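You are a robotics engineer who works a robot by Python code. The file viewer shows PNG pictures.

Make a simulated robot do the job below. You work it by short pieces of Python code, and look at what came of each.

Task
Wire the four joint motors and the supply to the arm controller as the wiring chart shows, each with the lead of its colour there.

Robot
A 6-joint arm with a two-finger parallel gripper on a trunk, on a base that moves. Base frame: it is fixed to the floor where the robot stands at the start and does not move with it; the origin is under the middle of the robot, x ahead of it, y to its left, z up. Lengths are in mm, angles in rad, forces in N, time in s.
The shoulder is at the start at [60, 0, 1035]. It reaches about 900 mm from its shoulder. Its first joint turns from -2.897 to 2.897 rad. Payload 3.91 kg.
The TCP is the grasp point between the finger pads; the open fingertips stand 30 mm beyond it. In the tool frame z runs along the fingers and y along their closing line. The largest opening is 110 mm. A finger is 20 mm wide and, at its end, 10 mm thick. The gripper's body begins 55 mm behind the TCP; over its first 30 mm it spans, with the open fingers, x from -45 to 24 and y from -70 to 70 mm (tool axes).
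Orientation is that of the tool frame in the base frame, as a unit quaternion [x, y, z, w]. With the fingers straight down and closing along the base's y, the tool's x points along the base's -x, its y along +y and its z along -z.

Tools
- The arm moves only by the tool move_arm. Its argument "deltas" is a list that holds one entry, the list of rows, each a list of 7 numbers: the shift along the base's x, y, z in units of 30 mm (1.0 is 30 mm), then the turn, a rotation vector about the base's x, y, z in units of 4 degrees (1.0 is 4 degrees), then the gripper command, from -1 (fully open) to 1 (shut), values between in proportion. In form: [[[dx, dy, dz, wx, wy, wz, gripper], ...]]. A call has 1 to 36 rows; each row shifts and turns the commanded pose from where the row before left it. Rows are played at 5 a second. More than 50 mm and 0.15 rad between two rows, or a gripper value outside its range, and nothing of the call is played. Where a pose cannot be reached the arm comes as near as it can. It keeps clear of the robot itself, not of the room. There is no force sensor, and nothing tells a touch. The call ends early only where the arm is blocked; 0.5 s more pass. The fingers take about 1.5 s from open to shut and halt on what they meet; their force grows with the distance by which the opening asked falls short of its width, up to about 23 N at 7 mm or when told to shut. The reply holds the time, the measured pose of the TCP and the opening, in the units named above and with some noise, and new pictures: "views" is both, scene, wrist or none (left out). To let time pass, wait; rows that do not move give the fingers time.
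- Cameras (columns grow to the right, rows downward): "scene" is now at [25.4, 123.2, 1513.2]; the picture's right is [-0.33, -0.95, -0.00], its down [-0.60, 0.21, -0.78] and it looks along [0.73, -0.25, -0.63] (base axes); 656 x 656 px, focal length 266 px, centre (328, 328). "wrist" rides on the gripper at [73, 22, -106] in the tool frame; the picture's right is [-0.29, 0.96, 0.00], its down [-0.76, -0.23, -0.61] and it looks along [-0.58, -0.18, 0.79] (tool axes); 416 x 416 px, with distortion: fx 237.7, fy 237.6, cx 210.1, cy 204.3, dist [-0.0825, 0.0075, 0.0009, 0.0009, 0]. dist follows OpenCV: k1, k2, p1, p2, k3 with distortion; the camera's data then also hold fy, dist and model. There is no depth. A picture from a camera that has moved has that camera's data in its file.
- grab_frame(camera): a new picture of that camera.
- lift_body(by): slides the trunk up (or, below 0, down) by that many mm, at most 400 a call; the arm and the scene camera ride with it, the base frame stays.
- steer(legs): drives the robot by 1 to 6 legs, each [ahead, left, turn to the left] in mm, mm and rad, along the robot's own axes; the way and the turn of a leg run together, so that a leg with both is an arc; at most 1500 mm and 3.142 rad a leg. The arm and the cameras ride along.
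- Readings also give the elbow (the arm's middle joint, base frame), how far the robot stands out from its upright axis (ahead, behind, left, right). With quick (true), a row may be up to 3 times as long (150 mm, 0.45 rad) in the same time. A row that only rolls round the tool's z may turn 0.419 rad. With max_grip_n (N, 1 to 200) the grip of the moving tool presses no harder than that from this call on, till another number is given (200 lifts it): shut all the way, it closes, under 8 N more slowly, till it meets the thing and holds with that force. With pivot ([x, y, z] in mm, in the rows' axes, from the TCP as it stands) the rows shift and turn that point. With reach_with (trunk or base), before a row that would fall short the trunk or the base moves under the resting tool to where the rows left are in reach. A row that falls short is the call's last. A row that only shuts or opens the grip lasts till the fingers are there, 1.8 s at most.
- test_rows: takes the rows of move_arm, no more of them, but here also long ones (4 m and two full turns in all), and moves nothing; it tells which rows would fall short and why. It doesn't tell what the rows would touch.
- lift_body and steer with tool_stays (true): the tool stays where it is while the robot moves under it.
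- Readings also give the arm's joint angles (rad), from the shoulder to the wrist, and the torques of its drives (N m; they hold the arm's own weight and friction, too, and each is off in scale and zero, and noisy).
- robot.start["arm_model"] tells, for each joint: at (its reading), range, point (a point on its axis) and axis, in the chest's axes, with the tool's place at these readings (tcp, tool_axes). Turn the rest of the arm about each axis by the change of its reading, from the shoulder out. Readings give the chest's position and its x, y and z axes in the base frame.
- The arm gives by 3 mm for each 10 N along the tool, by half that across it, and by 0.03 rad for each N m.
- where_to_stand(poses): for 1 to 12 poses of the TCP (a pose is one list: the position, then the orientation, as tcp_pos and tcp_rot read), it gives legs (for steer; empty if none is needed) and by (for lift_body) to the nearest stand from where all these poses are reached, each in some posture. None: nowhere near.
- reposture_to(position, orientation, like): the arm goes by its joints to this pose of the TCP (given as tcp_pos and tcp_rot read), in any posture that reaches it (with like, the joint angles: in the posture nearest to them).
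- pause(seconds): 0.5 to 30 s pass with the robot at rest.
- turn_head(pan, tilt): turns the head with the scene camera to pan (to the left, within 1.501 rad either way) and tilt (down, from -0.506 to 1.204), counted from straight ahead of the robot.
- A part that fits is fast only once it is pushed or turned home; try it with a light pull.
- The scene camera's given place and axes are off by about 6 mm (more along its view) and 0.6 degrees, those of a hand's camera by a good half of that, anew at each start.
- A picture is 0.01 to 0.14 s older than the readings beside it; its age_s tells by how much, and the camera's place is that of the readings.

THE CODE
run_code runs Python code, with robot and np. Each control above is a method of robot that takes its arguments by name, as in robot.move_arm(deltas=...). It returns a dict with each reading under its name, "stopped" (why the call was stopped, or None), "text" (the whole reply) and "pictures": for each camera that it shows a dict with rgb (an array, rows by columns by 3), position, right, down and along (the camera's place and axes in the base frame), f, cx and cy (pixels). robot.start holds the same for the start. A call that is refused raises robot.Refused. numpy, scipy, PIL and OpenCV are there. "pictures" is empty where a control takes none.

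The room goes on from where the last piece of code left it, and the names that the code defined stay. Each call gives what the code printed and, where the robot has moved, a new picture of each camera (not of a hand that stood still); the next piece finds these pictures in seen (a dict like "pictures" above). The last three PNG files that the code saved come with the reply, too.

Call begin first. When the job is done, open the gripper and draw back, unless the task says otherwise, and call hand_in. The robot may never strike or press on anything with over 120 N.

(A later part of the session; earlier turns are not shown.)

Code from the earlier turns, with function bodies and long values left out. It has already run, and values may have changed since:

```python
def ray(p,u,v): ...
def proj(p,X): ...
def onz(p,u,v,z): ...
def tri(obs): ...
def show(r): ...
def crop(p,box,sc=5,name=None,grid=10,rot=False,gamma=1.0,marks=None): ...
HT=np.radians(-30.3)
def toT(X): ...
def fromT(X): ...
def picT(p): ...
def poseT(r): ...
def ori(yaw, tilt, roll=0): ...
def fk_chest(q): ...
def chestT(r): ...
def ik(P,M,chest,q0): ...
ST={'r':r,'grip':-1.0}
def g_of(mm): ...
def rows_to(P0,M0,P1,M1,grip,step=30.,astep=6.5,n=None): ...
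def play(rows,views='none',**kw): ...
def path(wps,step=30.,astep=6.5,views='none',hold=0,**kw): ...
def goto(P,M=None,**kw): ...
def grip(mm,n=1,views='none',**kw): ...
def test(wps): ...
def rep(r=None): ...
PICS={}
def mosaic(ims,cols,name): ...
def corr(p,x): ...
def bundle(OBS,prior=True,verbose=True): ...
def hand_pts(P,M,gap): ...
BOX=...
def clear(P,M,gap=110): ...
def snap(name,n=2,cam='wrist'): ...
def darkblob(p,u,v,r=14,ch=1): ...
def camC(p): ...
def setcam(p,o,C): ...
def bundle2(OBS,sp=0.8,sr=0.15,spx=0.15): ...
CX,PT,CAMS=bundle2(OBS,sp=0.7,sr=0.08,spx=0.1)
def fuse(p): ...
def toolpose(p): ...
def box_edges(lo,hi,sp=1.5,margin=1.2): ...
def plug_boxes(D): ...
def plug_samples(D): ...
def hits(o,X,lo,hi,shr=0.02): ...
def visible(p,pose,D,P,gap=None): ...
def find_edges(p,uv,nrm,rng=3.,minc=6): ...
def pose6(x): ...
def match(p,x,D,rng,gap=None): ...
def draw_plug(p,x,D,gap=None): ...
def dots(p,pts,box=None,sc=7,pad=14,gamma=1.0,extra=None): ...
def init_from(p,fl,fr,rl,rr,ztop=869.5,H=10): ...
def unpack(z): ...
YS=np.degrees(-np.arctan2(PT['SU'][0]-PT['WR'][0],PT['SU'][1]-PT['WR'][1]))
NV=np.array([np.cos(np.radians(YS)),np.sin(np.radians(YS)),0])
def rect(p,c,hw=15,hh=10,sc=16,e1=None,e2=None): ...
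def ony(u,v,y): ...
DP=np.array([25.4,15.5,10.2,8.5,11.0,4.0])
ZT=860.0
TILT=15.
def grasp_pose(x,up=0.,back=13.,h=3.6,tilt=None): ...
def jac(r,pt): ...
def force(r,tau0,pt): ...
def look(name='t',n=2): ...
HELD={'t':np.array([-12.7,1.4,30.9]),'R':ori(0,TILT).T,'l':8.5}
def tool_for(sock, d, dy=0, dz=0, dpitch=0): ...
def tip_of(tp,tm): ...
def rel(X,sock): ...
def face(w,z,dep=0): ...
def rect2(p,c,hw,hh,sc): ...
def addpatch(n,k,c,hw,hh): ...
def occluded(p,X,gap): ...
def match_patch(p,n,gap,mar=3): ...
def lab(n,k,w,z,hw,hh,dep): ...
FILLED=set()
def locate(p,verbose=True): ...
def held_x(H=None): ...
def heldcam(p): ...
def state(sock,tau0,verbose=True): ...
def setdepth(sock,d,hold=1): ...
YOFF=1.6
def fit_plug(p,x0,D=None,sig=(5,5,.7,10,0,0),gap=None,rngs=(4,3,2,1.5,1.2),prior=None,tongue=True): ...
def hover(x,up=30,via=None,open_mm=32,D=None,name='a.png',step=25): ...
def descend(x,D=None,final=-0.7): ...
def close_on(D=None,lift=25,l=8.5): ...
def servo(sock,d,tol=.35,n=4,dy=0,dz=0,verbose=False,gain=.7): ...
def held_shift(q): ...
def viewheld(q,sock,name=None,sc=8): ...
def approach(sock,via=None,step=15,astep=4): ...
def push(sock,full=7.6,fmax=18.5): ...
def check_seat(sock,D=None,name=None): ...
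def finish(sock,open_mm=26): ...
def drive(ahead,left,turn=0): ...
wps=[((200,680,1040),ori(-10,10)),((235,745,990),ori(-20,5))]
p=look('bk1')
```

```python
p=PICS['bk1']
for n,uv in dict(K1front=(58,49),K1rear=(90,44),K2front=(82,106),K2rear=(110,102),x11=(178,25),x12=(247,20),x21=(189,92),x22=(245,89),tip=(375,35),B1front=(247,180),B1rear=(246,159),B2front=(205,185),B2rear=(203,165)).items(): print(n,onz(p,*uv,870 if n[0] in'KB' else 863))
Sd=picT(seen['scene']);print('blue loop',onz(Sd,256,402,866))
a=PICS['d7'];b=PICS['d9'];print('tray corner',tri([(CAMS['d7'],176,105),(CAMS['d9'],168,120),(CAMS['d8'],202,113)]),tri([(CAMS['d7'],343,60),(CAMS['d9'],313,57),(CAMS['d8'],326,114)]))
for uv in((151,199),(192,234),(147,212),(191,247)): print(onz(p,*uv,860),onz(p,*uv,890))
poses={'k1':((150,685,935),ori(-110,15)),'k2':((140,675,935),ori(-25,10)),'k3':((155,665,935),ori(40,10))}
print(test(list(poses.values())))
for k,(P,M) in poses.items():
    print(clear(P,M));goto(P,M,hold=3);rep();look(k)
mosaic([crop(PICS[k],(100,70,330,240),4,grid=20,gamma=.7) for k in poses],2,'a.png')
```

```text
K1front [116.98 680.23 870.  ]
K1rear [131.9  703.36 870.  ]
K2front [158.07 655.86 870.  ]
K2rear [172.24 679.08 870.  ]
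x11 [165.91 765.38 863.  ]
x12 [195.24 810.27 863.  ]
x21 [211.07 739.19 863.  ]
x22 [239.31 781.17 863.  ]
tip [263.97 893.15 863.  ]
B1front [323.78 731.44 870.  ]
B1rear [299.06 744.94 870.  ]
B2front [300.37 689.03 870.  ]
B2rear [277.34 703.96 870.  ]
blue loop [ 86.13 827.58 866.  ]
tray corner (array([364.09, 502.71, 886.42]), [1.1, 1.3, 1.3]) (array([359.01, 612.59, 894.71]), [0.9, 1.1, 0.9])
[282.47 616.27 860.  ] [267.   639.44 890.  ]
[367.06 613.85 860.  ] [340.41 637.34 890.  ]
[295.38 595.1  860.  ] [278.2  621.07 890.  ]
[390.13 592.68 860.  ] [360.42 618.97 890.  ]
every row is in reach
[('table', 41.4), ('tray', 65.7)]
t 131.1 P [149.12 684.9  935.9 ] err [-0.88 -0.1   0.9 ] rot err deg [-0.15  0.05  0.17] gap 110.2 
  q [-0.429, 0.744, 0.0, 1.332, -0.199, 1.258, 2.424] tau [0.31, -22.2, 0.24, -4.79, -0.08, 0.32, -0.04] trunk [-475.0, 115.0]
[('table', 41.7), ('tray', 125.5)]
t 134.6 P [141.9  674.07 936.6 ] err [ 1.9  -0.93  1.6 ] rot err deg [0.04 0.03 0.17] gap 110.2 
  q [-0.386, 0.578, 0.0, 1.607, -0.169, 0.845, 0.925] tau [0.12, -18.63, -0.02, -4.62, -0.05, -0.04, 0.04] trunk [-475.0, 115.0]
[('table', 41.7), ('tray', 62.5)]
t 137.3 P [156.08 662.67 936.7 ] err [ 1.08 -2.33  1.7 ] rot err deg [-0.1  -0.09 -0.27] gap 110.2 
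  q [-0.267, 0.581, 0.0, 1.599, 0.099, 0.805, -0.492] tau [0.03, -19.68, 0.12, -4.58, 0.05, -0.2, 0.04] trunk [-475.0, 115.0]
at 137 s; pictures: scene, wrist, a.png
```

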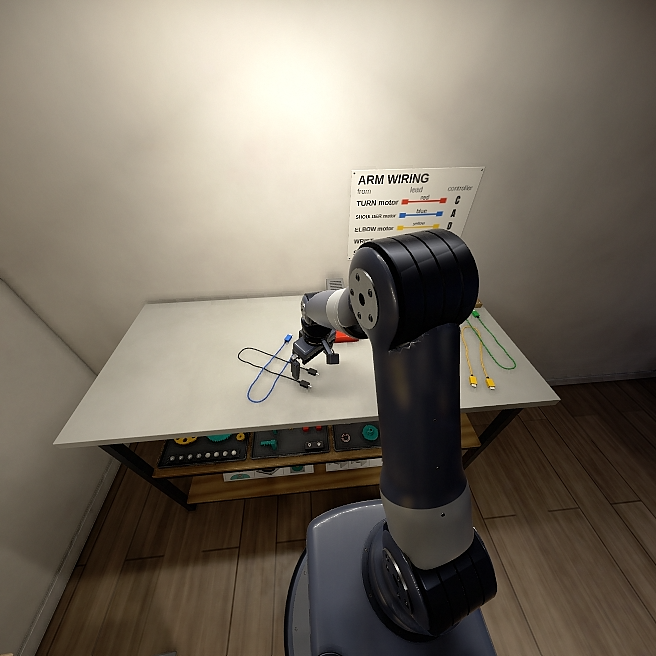

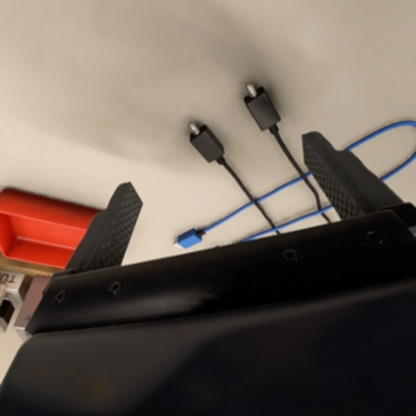

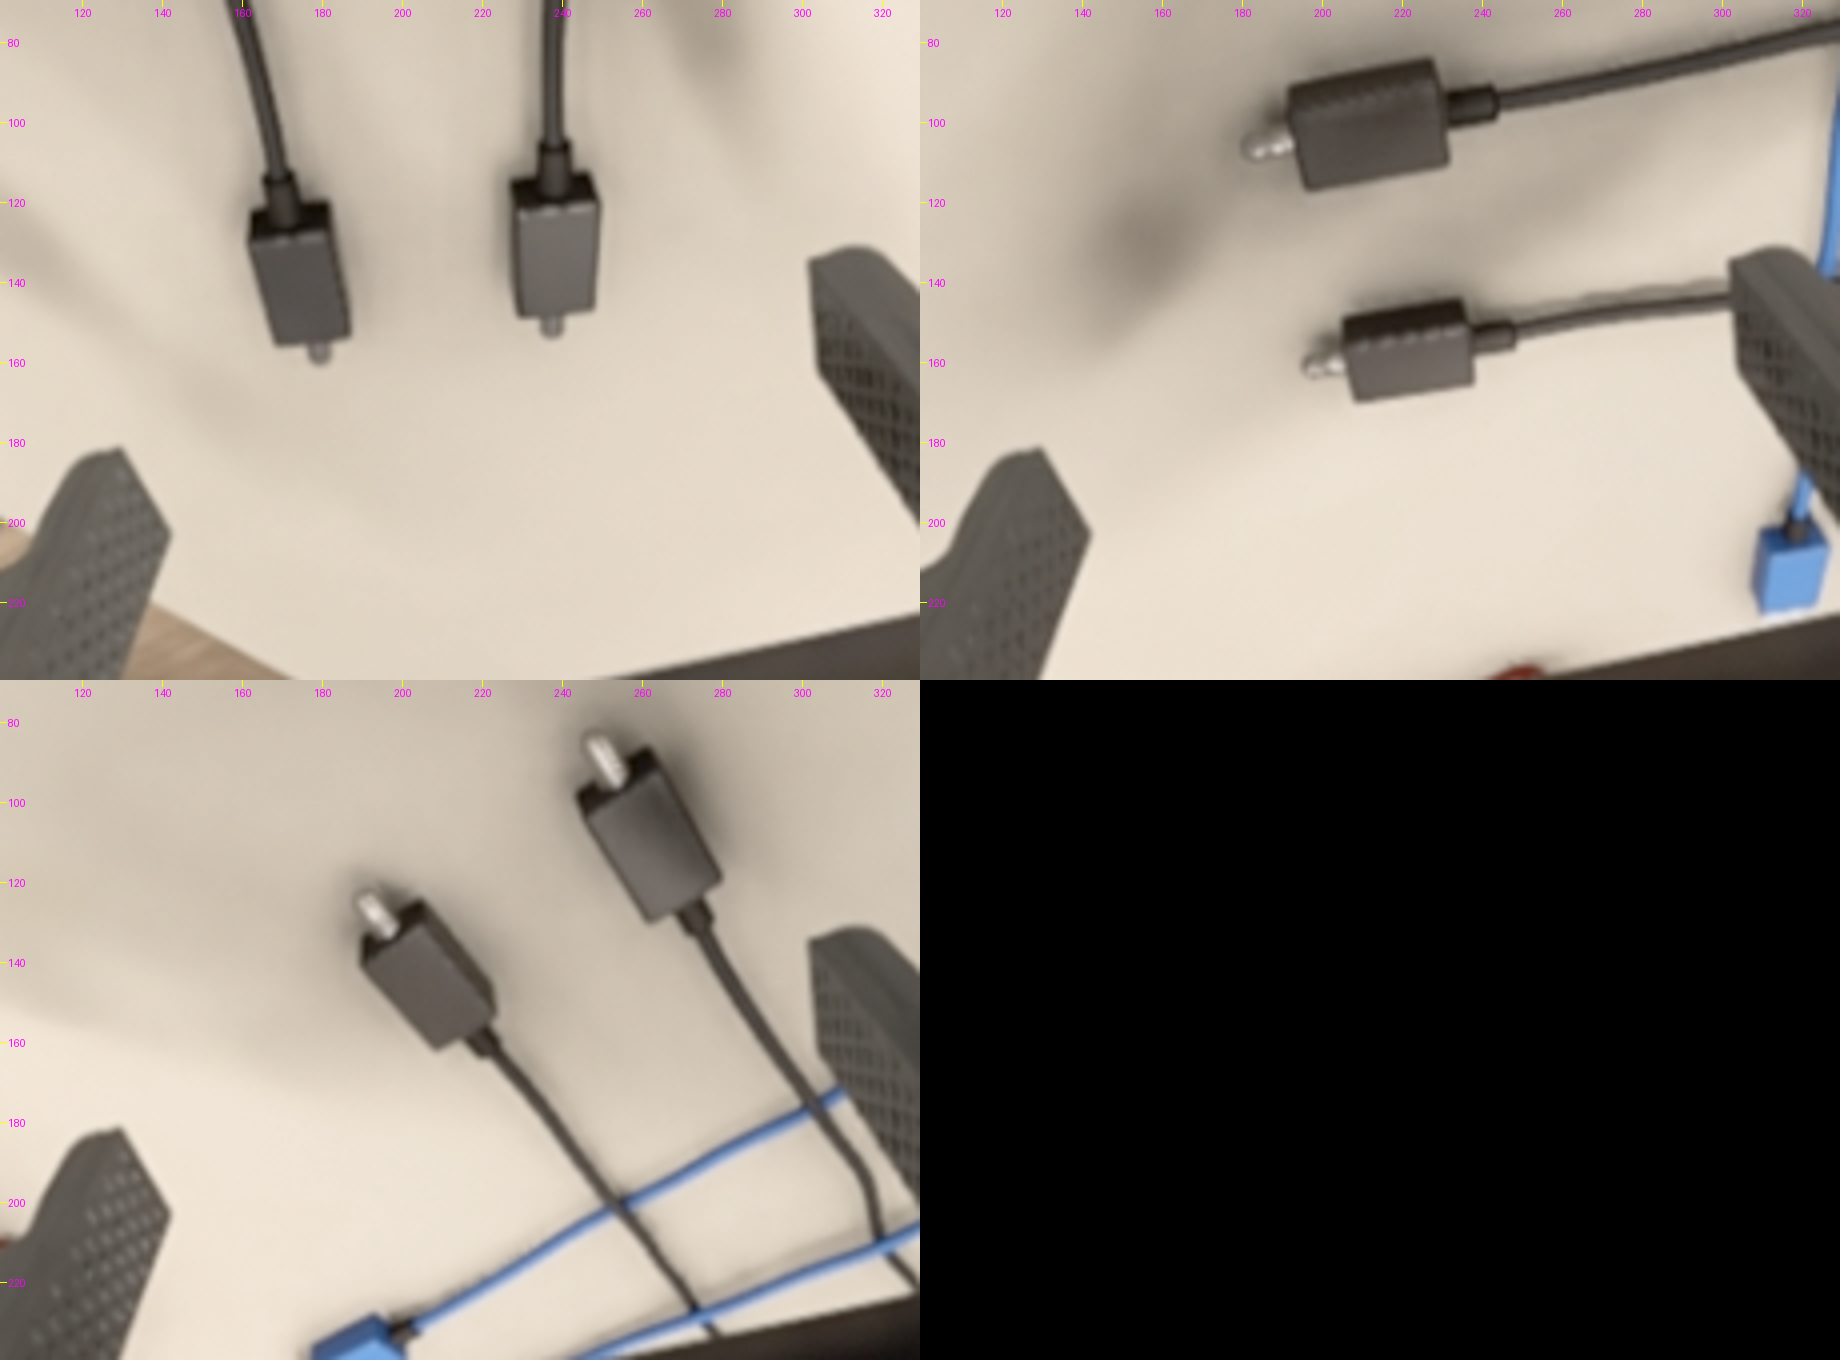

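```python
DK=np.array([25.4,15.5,10.2,9.0,4.6,3.6])
k1=PICS['k1']
XK1=init_from(k1,(187,153.5),(168,156),(182,127),(161.5,129),870.2,10.2);XK2=init_from(k1,(248,147),(229,149),(249.5,119.5),(228,121.5),870.2,10.2)
ims=[]
for k in('k1','k2','k3'):
    o=[fit_plug(PICS[k],x,DK,sig=(5,5,0,10,0,0),tongue=False,gap=110) for x in(XK1,XK2)];print(k,o)
    ims.append(dots(PICS[k],np.r_[draw_plug(PICS[k],o[0][0],DK),draw_plug(PICS[k],o[1][0],DK)],sc=6,gamma=.7))
    if k=='k1': XK1,XK2=o[0][0],o[1][0]
mosaic(ims,2,'b.png')
BOX['tray']=((272,497,860),(368,620,893))
XK1n=hover(XK1,D=DK,via=[((140,690,960),ori(-40,15))])
```

```text
k1 [(array([ 117.57,  680.82,  865.1 , -122.31,    0.  ,    0.  ]), (74, 0.25)), (array([ 158.27,  655.61,  865.1 , -121.52,    0.  ,    0.  ]), (69, 0.22))]
k2 [(array([ 117.36,  681.57,  865.1 , -121.16,    0.  ,    0.  ]), (66, 0.2)), (array([ 158.08,  656.57,  865.1 , -121.62,    0.  ,    0.  ]), (68, 0.19))]
k3 [(array([ 118.36,  680.52,  865.1 , -121.13,    0.  ,    0.  ]), (77, 0.21)), (array([ 159.43,  655.44,  865.1 , -122.48,    0.  ,    0.  ]), (76, 0.23))]
t 143.2 P [128.78 697.91 921.8 ] err [ 1.46 -1.32 -0.78] rot err deg [-0.26  0.1   0.05] gap 32.2 
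  q [-0.452, 0.75, 0.0, 1.37, -0.148, 1.251, 2.648] tau [0.03, -22.48, 0.1, -4.6, -0.06, 0.34, -0.03] trunk [-475.0, 115.0]
plug [ 119.14  680.73  865.1  -121.98    0.      0.  ] (90, 0.31)
at 143 s; pictures: scene, wrist, b.png, a.png
```

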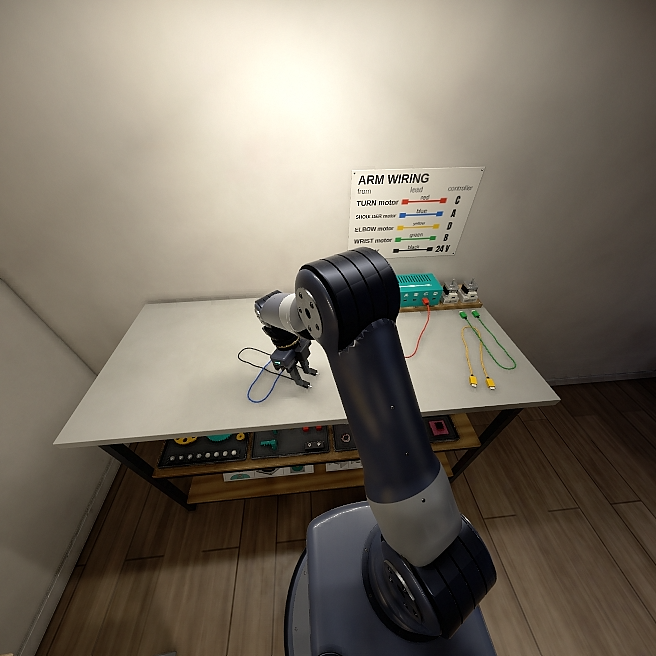

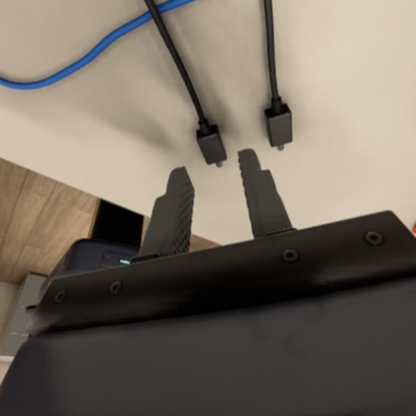

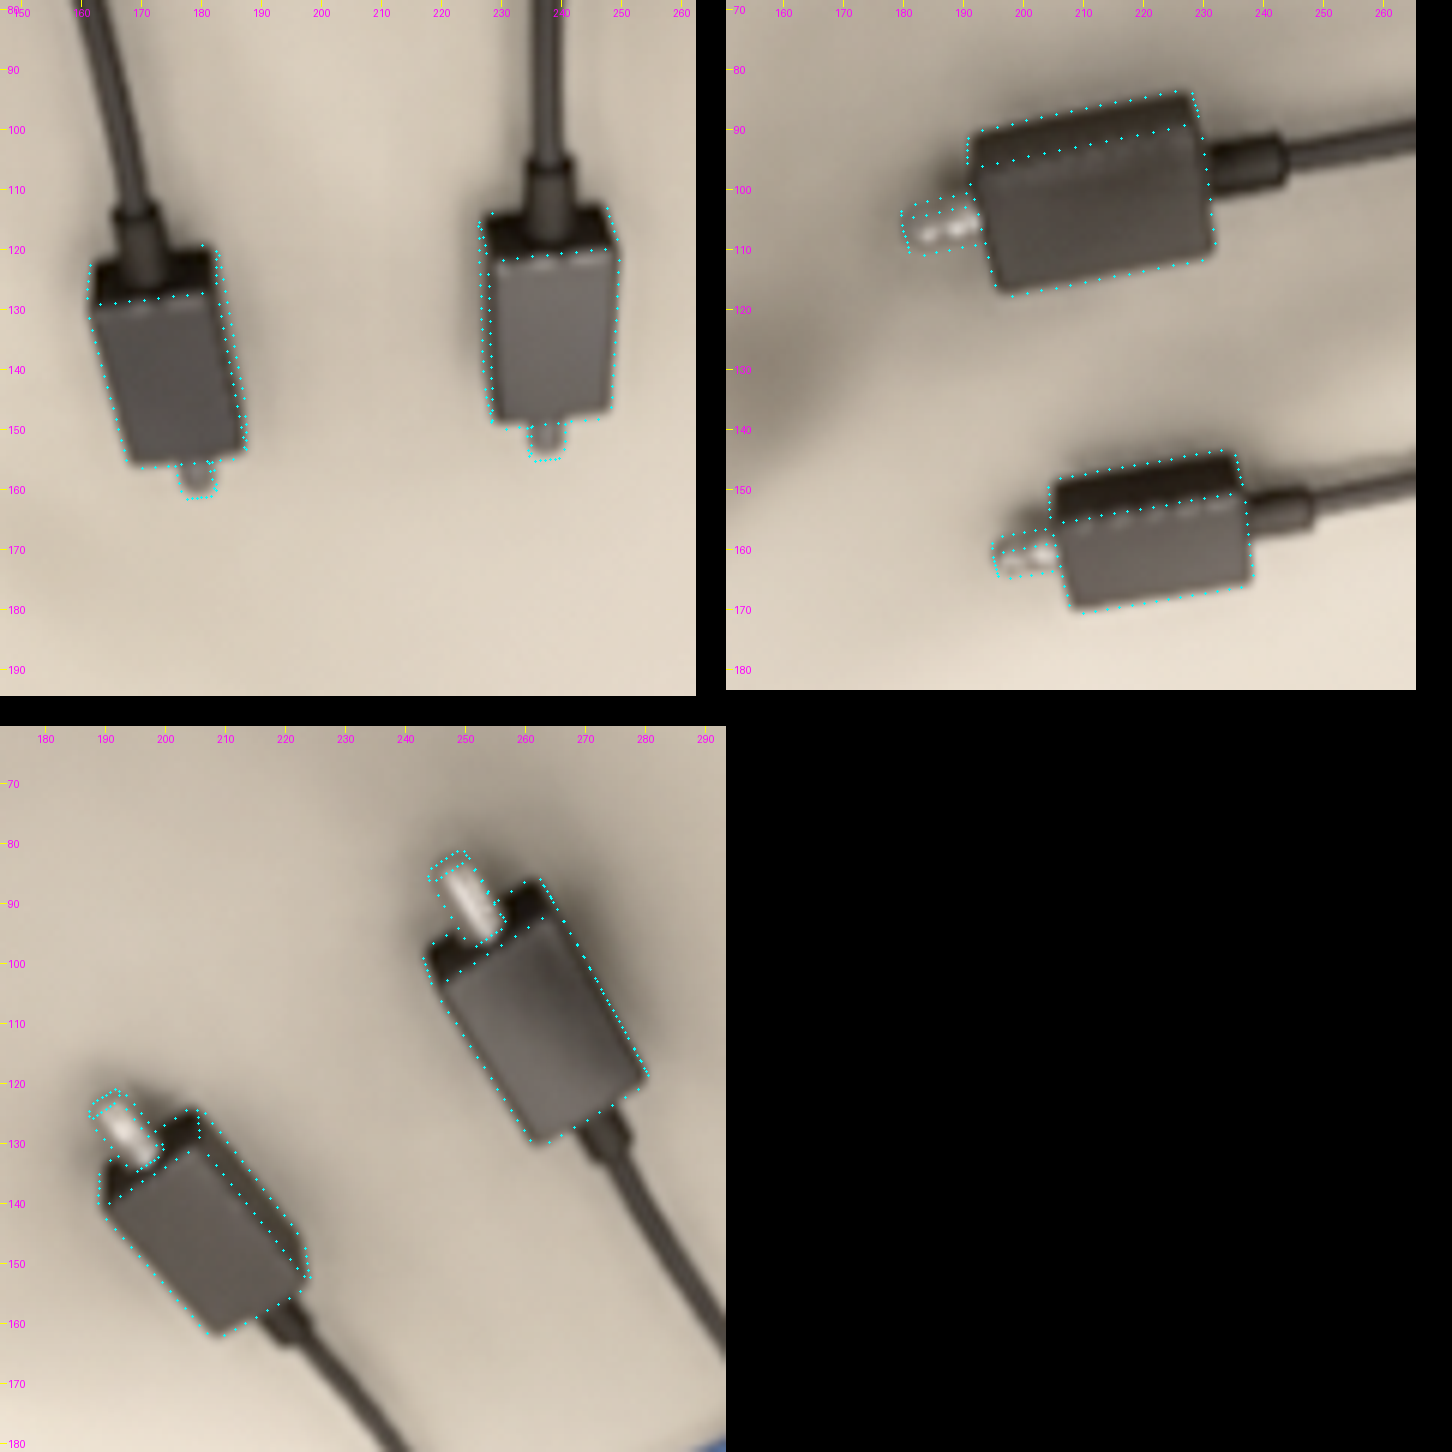

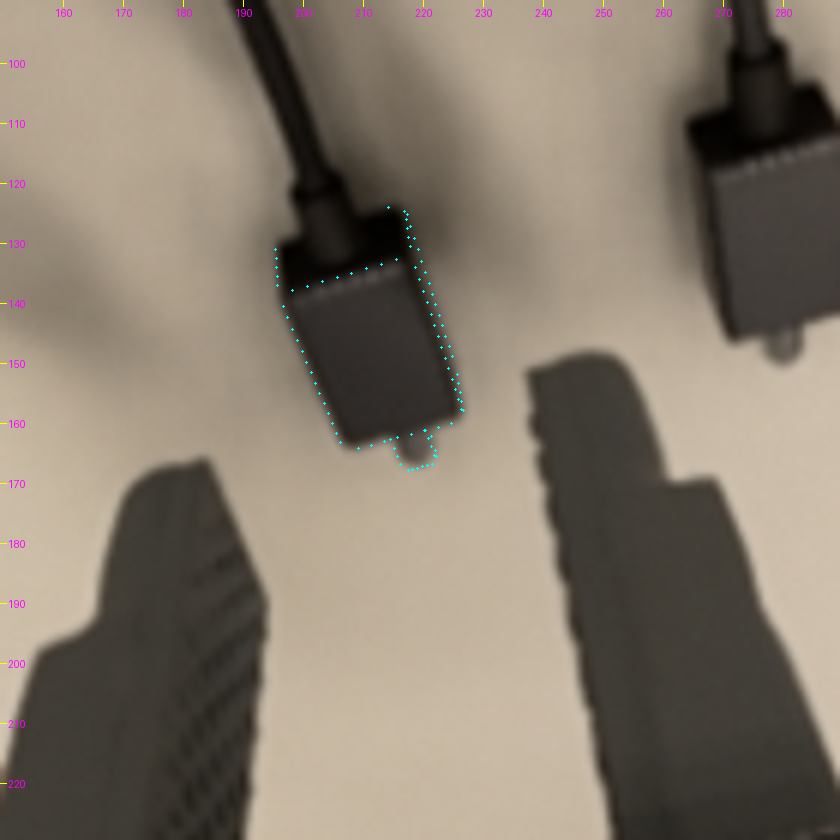

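```python
DK=np.array([24.8,14.9,9.9,8.5,4.2,3.2])
x=descend(XK1n,DK);close_on(DK,lift=8)
def plug_tool(u,w,yaw,up):
    M=ori(yaw,TILT);H=HELD.get('D',DP)[2]
    return np.array([u,w,ZT+H/2+up])-M@HELD['t'],M
wps=[plug_tool(85,620,-114,8),plug_tool(68,550,-100,8),plug_tool(64,490,-94,8)]
print(test(wps))
path(wps,step=10,hold=2);rep()
```

```text
up 12 plug [ 118.54  681.   -121.49] (85, 0.28) tool err [0.08 0.11 0.14]
 up 6 plug [ 118.59  680.46 -121.63] (88, 0.31) tool err [-0.25 -0.2  -0.02]
 up 2.5 plug [ 118.4   681.23 -121.84] (88, 0.3) tool err [-0.37  0.58  0.03]
 at grasp: plug in tool [-13.08   1.99  32.56] yaw diff 0.34072516596734204 F [-0.06  0.17 -0.82] z err 0.677894120899964
gap 15.0
held [-13.38   1.25  32.24] (30, 0.24)
after lift [0.05 0.08 0.   0.   0.   0.  ] (30, 0.23)
every row is in reach
t 154.1 P [ 65.6  510.31 901.  ] err [ 1.36 -1.    0.37] rot err deg [0.04 0.   0.22] gap 15.0 
  q [-0.103, 0.518, 0.0, 1.874, -0.354, 0.826, 1.99] tau [-0.2, -15.77, -0.07, -3.45, -0.12, 0.18, 0.03] trunk [-475.0, 115.0]
at 154 s; pictures: scene, wrist, a.png
```

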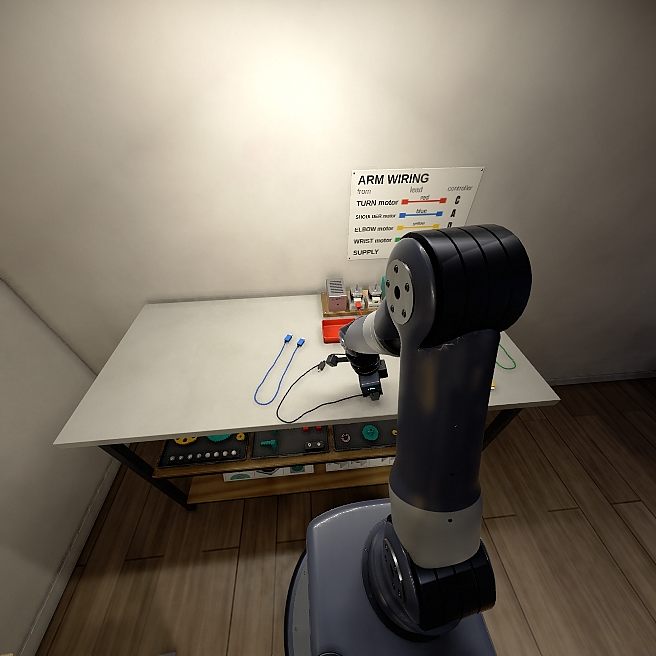

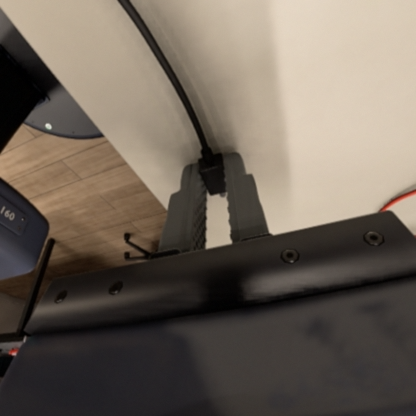

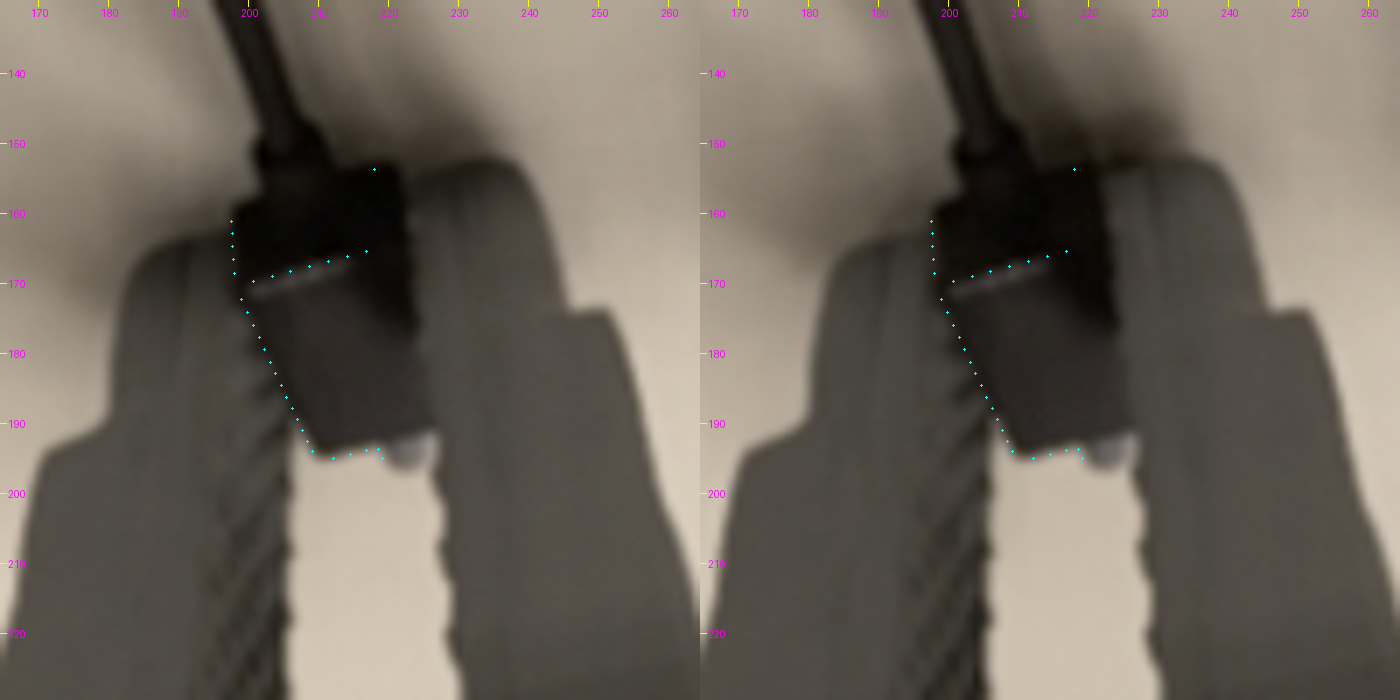

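```python
path([plug_tool(100,465,-80,8),plug_tool(100,465,-80,0.5)],step=8,hold=2)
grip(30,n=2);goto(ST['P']+[0,0,40],step=15)
goto((200,600,1040),ori(-25,10),hold=2)
p=look('ov');Se=look('sc') if False else picT(robot.grab_frame(camera='scene')['pictures']['scene'])
crop(p,(0,0,416,280),3,'a.png',grid=20);crop(Se,(220,300,420,440),6,'b.png',grid=20)
```

```text
at 160 s; pictures: scene, wrist, a.png, b.png
```

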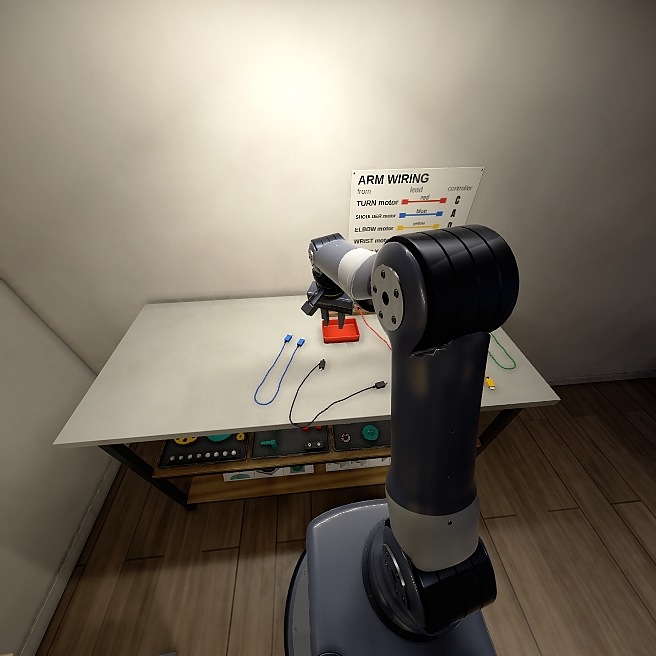

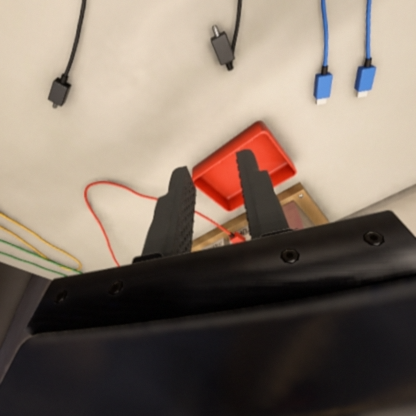

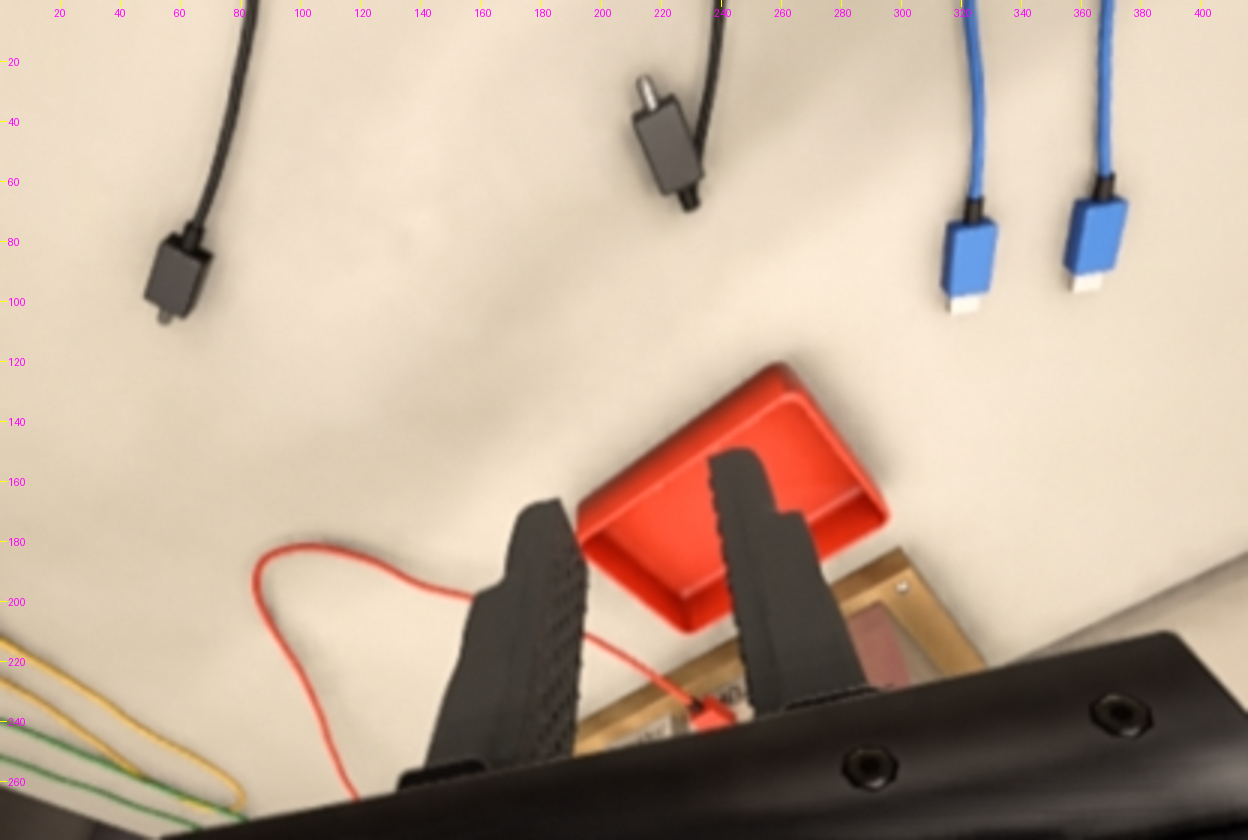

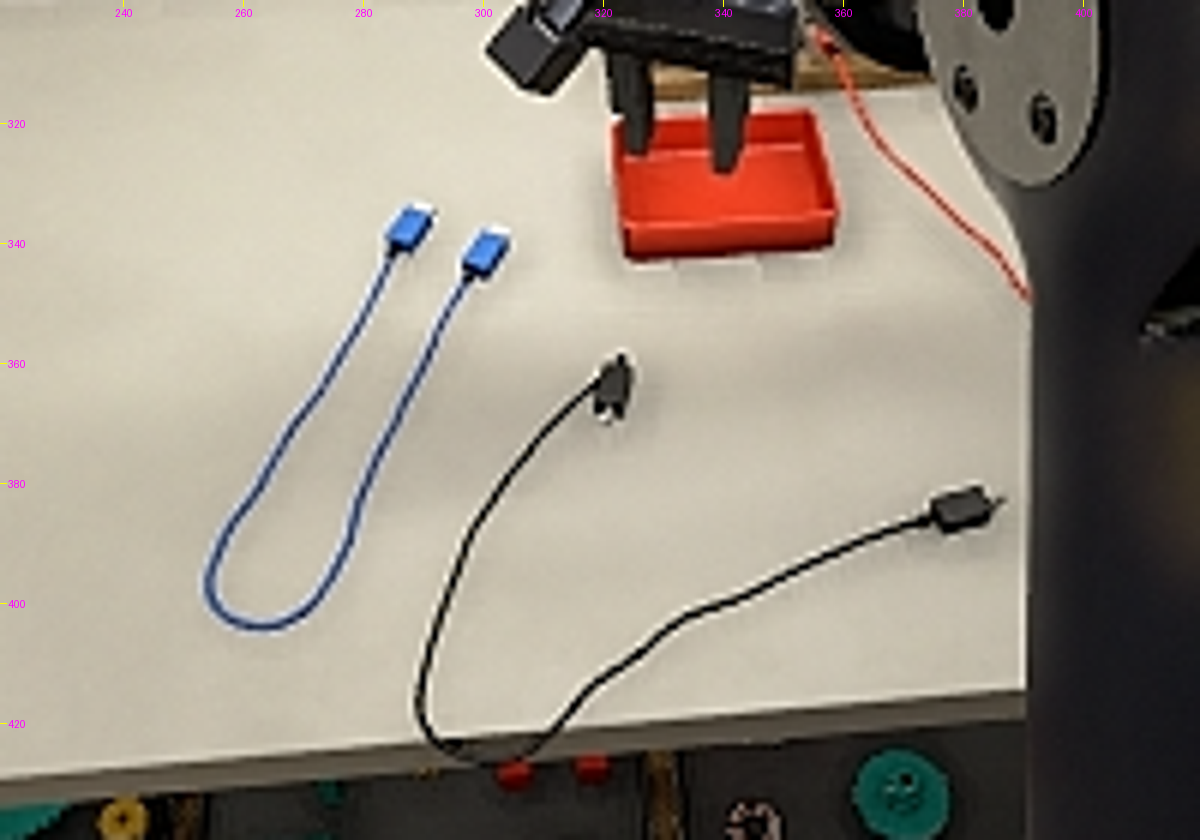

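```python
p=PICS['ov']
a=onz(p,216,35,868);b=onz(p,226,63,868);print(a,b,np.degrees(np.arctan2(*(a-b)[1::-1])))
print('K1',onz(p,56,101,868),onz(p,62,82,868),'B2',onz(p,321,97,870),onz(p,323,74,870),'B1',onz(p,362,90,870),onz(p,366,67,870))
c=(a+b)/2
poses={'k4':((c[0]+5,c[1],930),ori(-20,5)),'k5':((c[0],c[1]+5,930),ori(75,5)),'k6':((c[0],c[1],930),ori(150,5))}
print(test(list(poses.values())))
ST['grip']=g_of(70)
for k,(P,M) in poses.items():
    print(clear(P,M,70));goto(P,M,hold=3);rep();look(k)
mosaic([crop(PICS[k],(130,70,300,220),5,grid=20,gamma=.7) for k in poses],2,'a.png')
```

```text
[174.47 638.46 868.  ] [200.41 629.77 868.  ] 161.48122483180788
K1 [100.09 467.37 868.  ] [ 95.23 492.09 868.  ] B2 [298.79 689.74 870.  ] [276.01 702.   870.  ] B1 [322.37 730.78 870.  ] [299.52 742.43 870.  ]
every row is in reach
[('table', 37.2), ('tray', 70.7)]
t 161.6 P [194.07 634.14 929.  ] err [ 1.63  0.02 -1.  ] rot err deg [-0.03 -0.07 -0.32] gap 69.9 
  q [-0.237, 0.696, 0.0, 1.424, -0.059, 0.949, 0.621] tau [0.38, -22.7, 0.01, -4.58, 0.05, -0.07, 0.0] trunk [-475.0, 115.0]
[('table', 37.2), ('tray', 43.4)]
t 165.3 P [187.57 640.3  930.  ] err [0.13 1.19 0.  ] rot err deg [-0.14 -0.12  0.  ] gap 69.9 
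  q [-0.202, 0.696, 0.0, 1.415, 0.089, 0.991, -1.155] tau [0.6, -22.47, -0.11, -4.53, 0.07, 0.03, 0.06] trunk [-475.0, 115.0]
[('table', 37.2), ('tray', 73.4)]
t 168.4 P [188.5  634.94 928.4 ] err [ 1.06  0.83 -1.6 ] rot err deg [-0.22  0.15 -0.  ] gap 69.9 
  q [-0.199, 0.745, 0.0, 1.328, 0.061, 1.136, -2.449] tau [0.28, -23.51, 0.06, -4.48, 0.1, 0.08, 0.05] trunk [-475.0, 115.0]
at 168 s; pictures: scene, wrist, a.png
```

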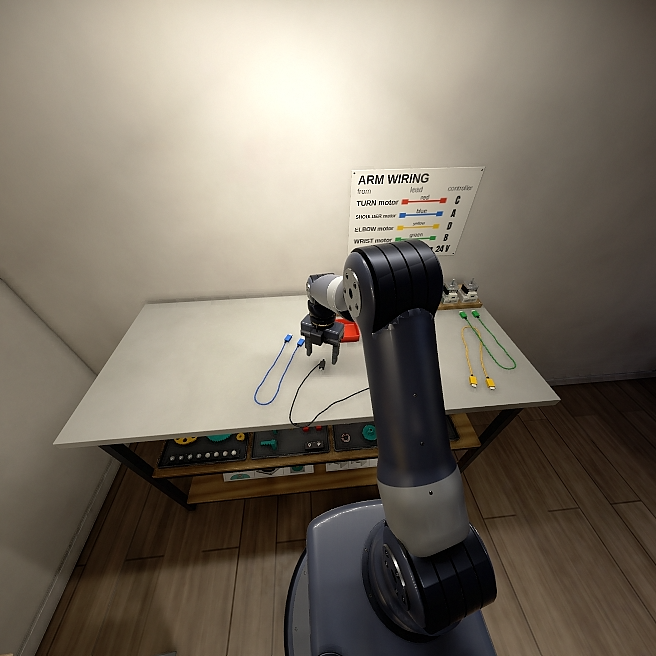

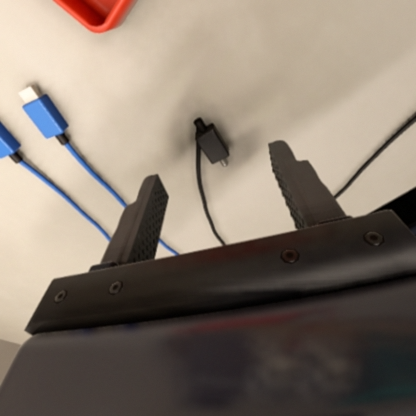

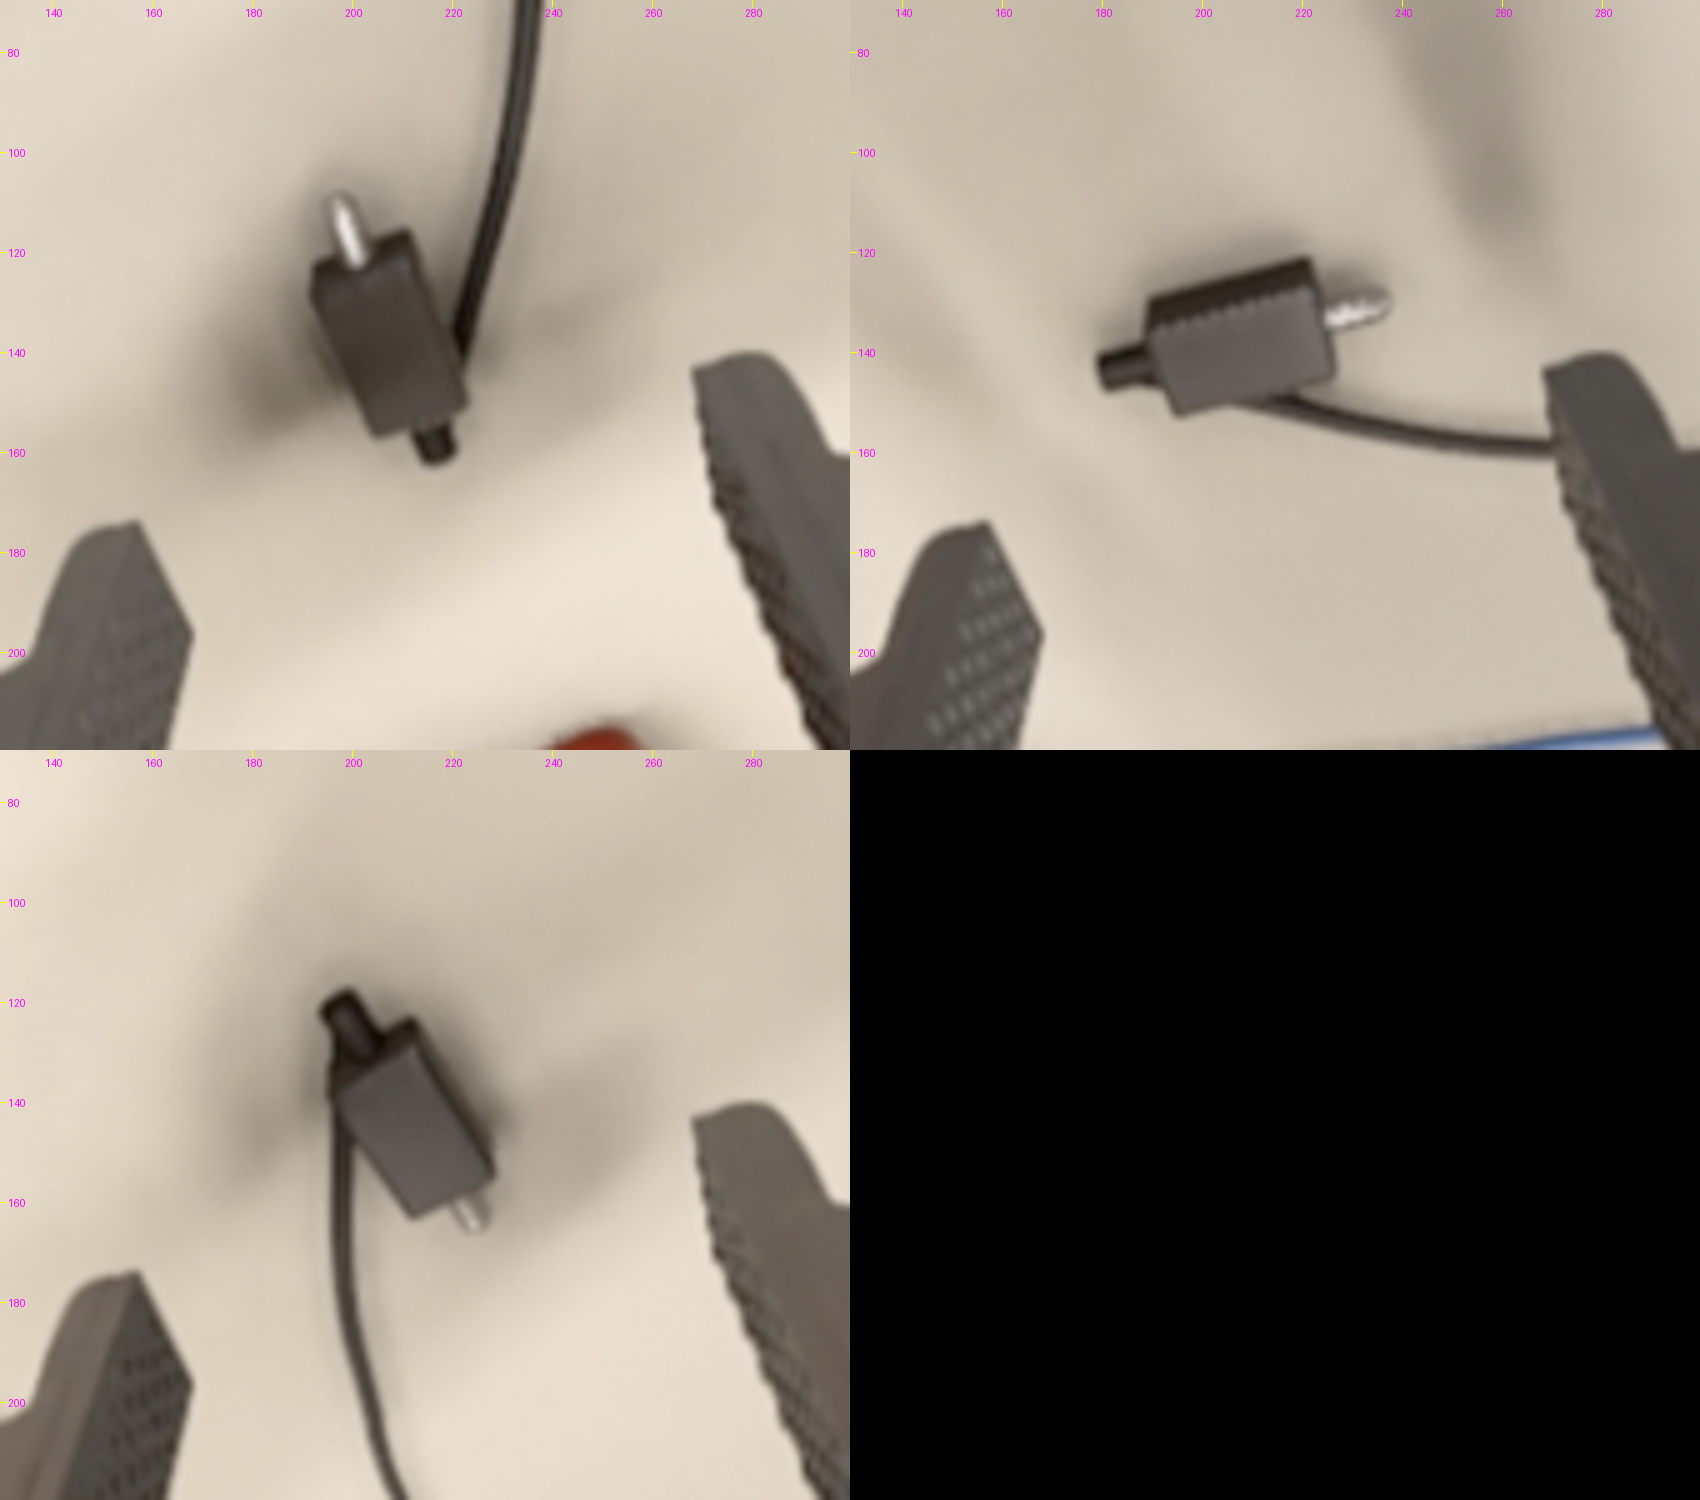

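```python
xk=init_from(PICS['k6'],(228.5,154.5),(212,163),(212.5,128),(195.5,138),870,10)
o=[fit_plug(PICS[k],xk,DK,sig=(5,5,0,10,0,0),tongue=False,gap=70)[0] for k in('k4','k5','k6')];print(o)
xk=np.mean(o,0)
def pin_pose(x,up):
    d=np.array([np.cos(np.radians(x[3])),np.sin(np.radians(x[3])),0]);M=ori(x[3]-180,0)
    return np.r_[x[:2],ZT+30+up]+11.5*d-M[:,1]*YOFF,M
ST['grip']=g_of(12)
P,M=pin_pose(xk,15)
path([((190,635,935),ori(65,3)),(P+[0,0,20],M),(P,M)],hold=3);rep()
p=look('h');x1,e=fit_plug(p,xk,DK,sig=(5,5,0,10,0,0),tongue=False,gap=12);print(x1,e,toolpose(p)[0]-P)
tp,tm=toolpose(p);fp=np.array([(a,b*c+YOFF,30) for a in(-10,10) for b in(-1,1) for c in(6,16)])@tm.T+tp;fp[:,2]=863
dots(p,draw_plug(p,x1,DK,12),box=(150,100,290,230),sc=7,extra=proj(p,fp),gamma=.7).save('a.png')
```

```text
[array([175.3 , 639.87, 865.  , 163.37,   0.  ,   0.  ]), array([175.24, 637.68, 865.  , 163.51,   0.  ,   0.  ]), array([176.68, 637.76, 865.  , 162.2 ,   0.  ,   0.  ])]
t 175.1 P [167.05 639.55 905.8 ] err [ 2.78 -0.72  0.8 ] rot err deg [ 0.14 -0.21 -0.12] gap 12.3 
  q [-0.243, 0.709, 0.0, 1.484, 0.0, 0.944, 0.539] tau [0.56, -22.13, -0.22, -4.04, 0.04, 0.0, -0.02] trunk [-475.0, 115.0]
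[176.59 639.43 865.   162.87   0.     0.  ] (21, 0.07) [ 3.03 -0.43  0.69]
at 175 s; pictures: scene, wrist, a.png
```

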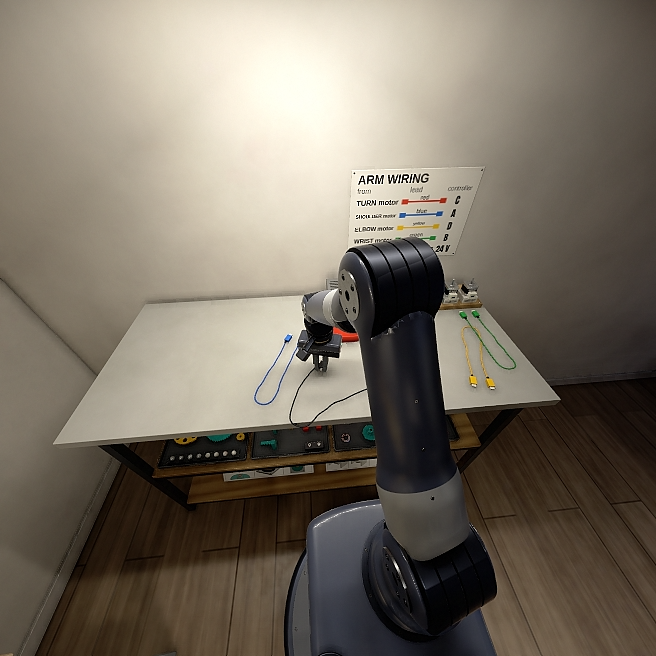

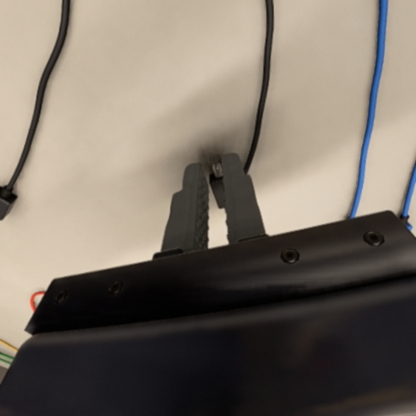

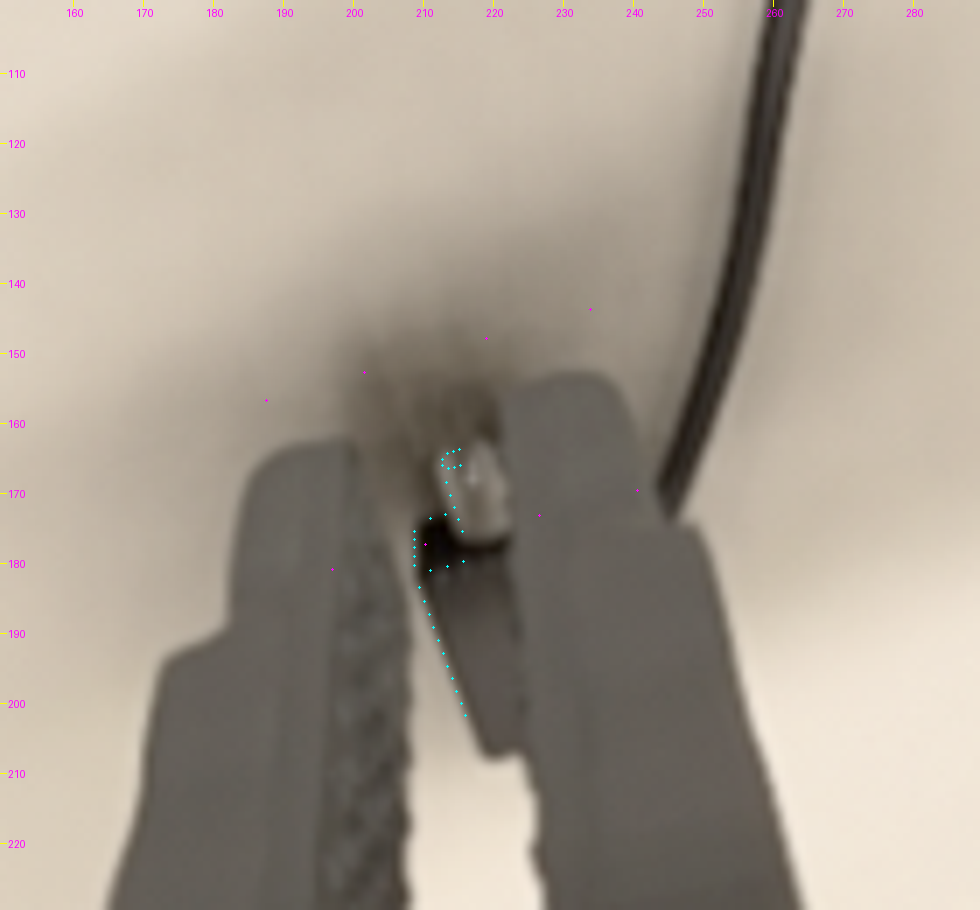

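```python
xk=x1;er=np.array([3.0,-.4,.7])
P,M=pin_pose(xk,12);goto(P-er,M,hold=2);tau0=np.array(ST['r']['joint torques'])
for up in(8,4,1.2):
    P,M=pin_pose(xk,up);r=goto(P-er,M,hold=2,step=4);p=look('h',1);print(up,toolpose(p)[0]-P,force(r,tau0,P-[0,0,30]))
pa=p
grip(0,n=2,max_grip_n=12);rep();pb=look('h')
mosaic([crop(q,(160,120,270,230),6,gamma=.7) for q in(pa,pb)],2,'a.png')
```

```text
8 [-2.09  1.55  0.14] [ 0.    0.02 -1.03]
4 [-1.78  1.23 -0.72] [ 0.03  0.08 -0.93]
1.2 [-1.44  0.36 -0.28] [-0.06 -0.13 -1.14]
t 179.5 P [163.77 642.38 891.3 ] err [1.64 0.69 0.8 ] rot err deg [-0.11 -0.01  0.14] gap 4.4 
  q [-0.251, 0.733, 0.0, 1.496, -0.003, 0.911, 0.548] tau [-0.71, -21.02, -0.09, -3.7, 0.18, 0.08, 0.02] trunk [-475.0, 115.0]
at 180 s; pictures: scene, wrist, a.png
```

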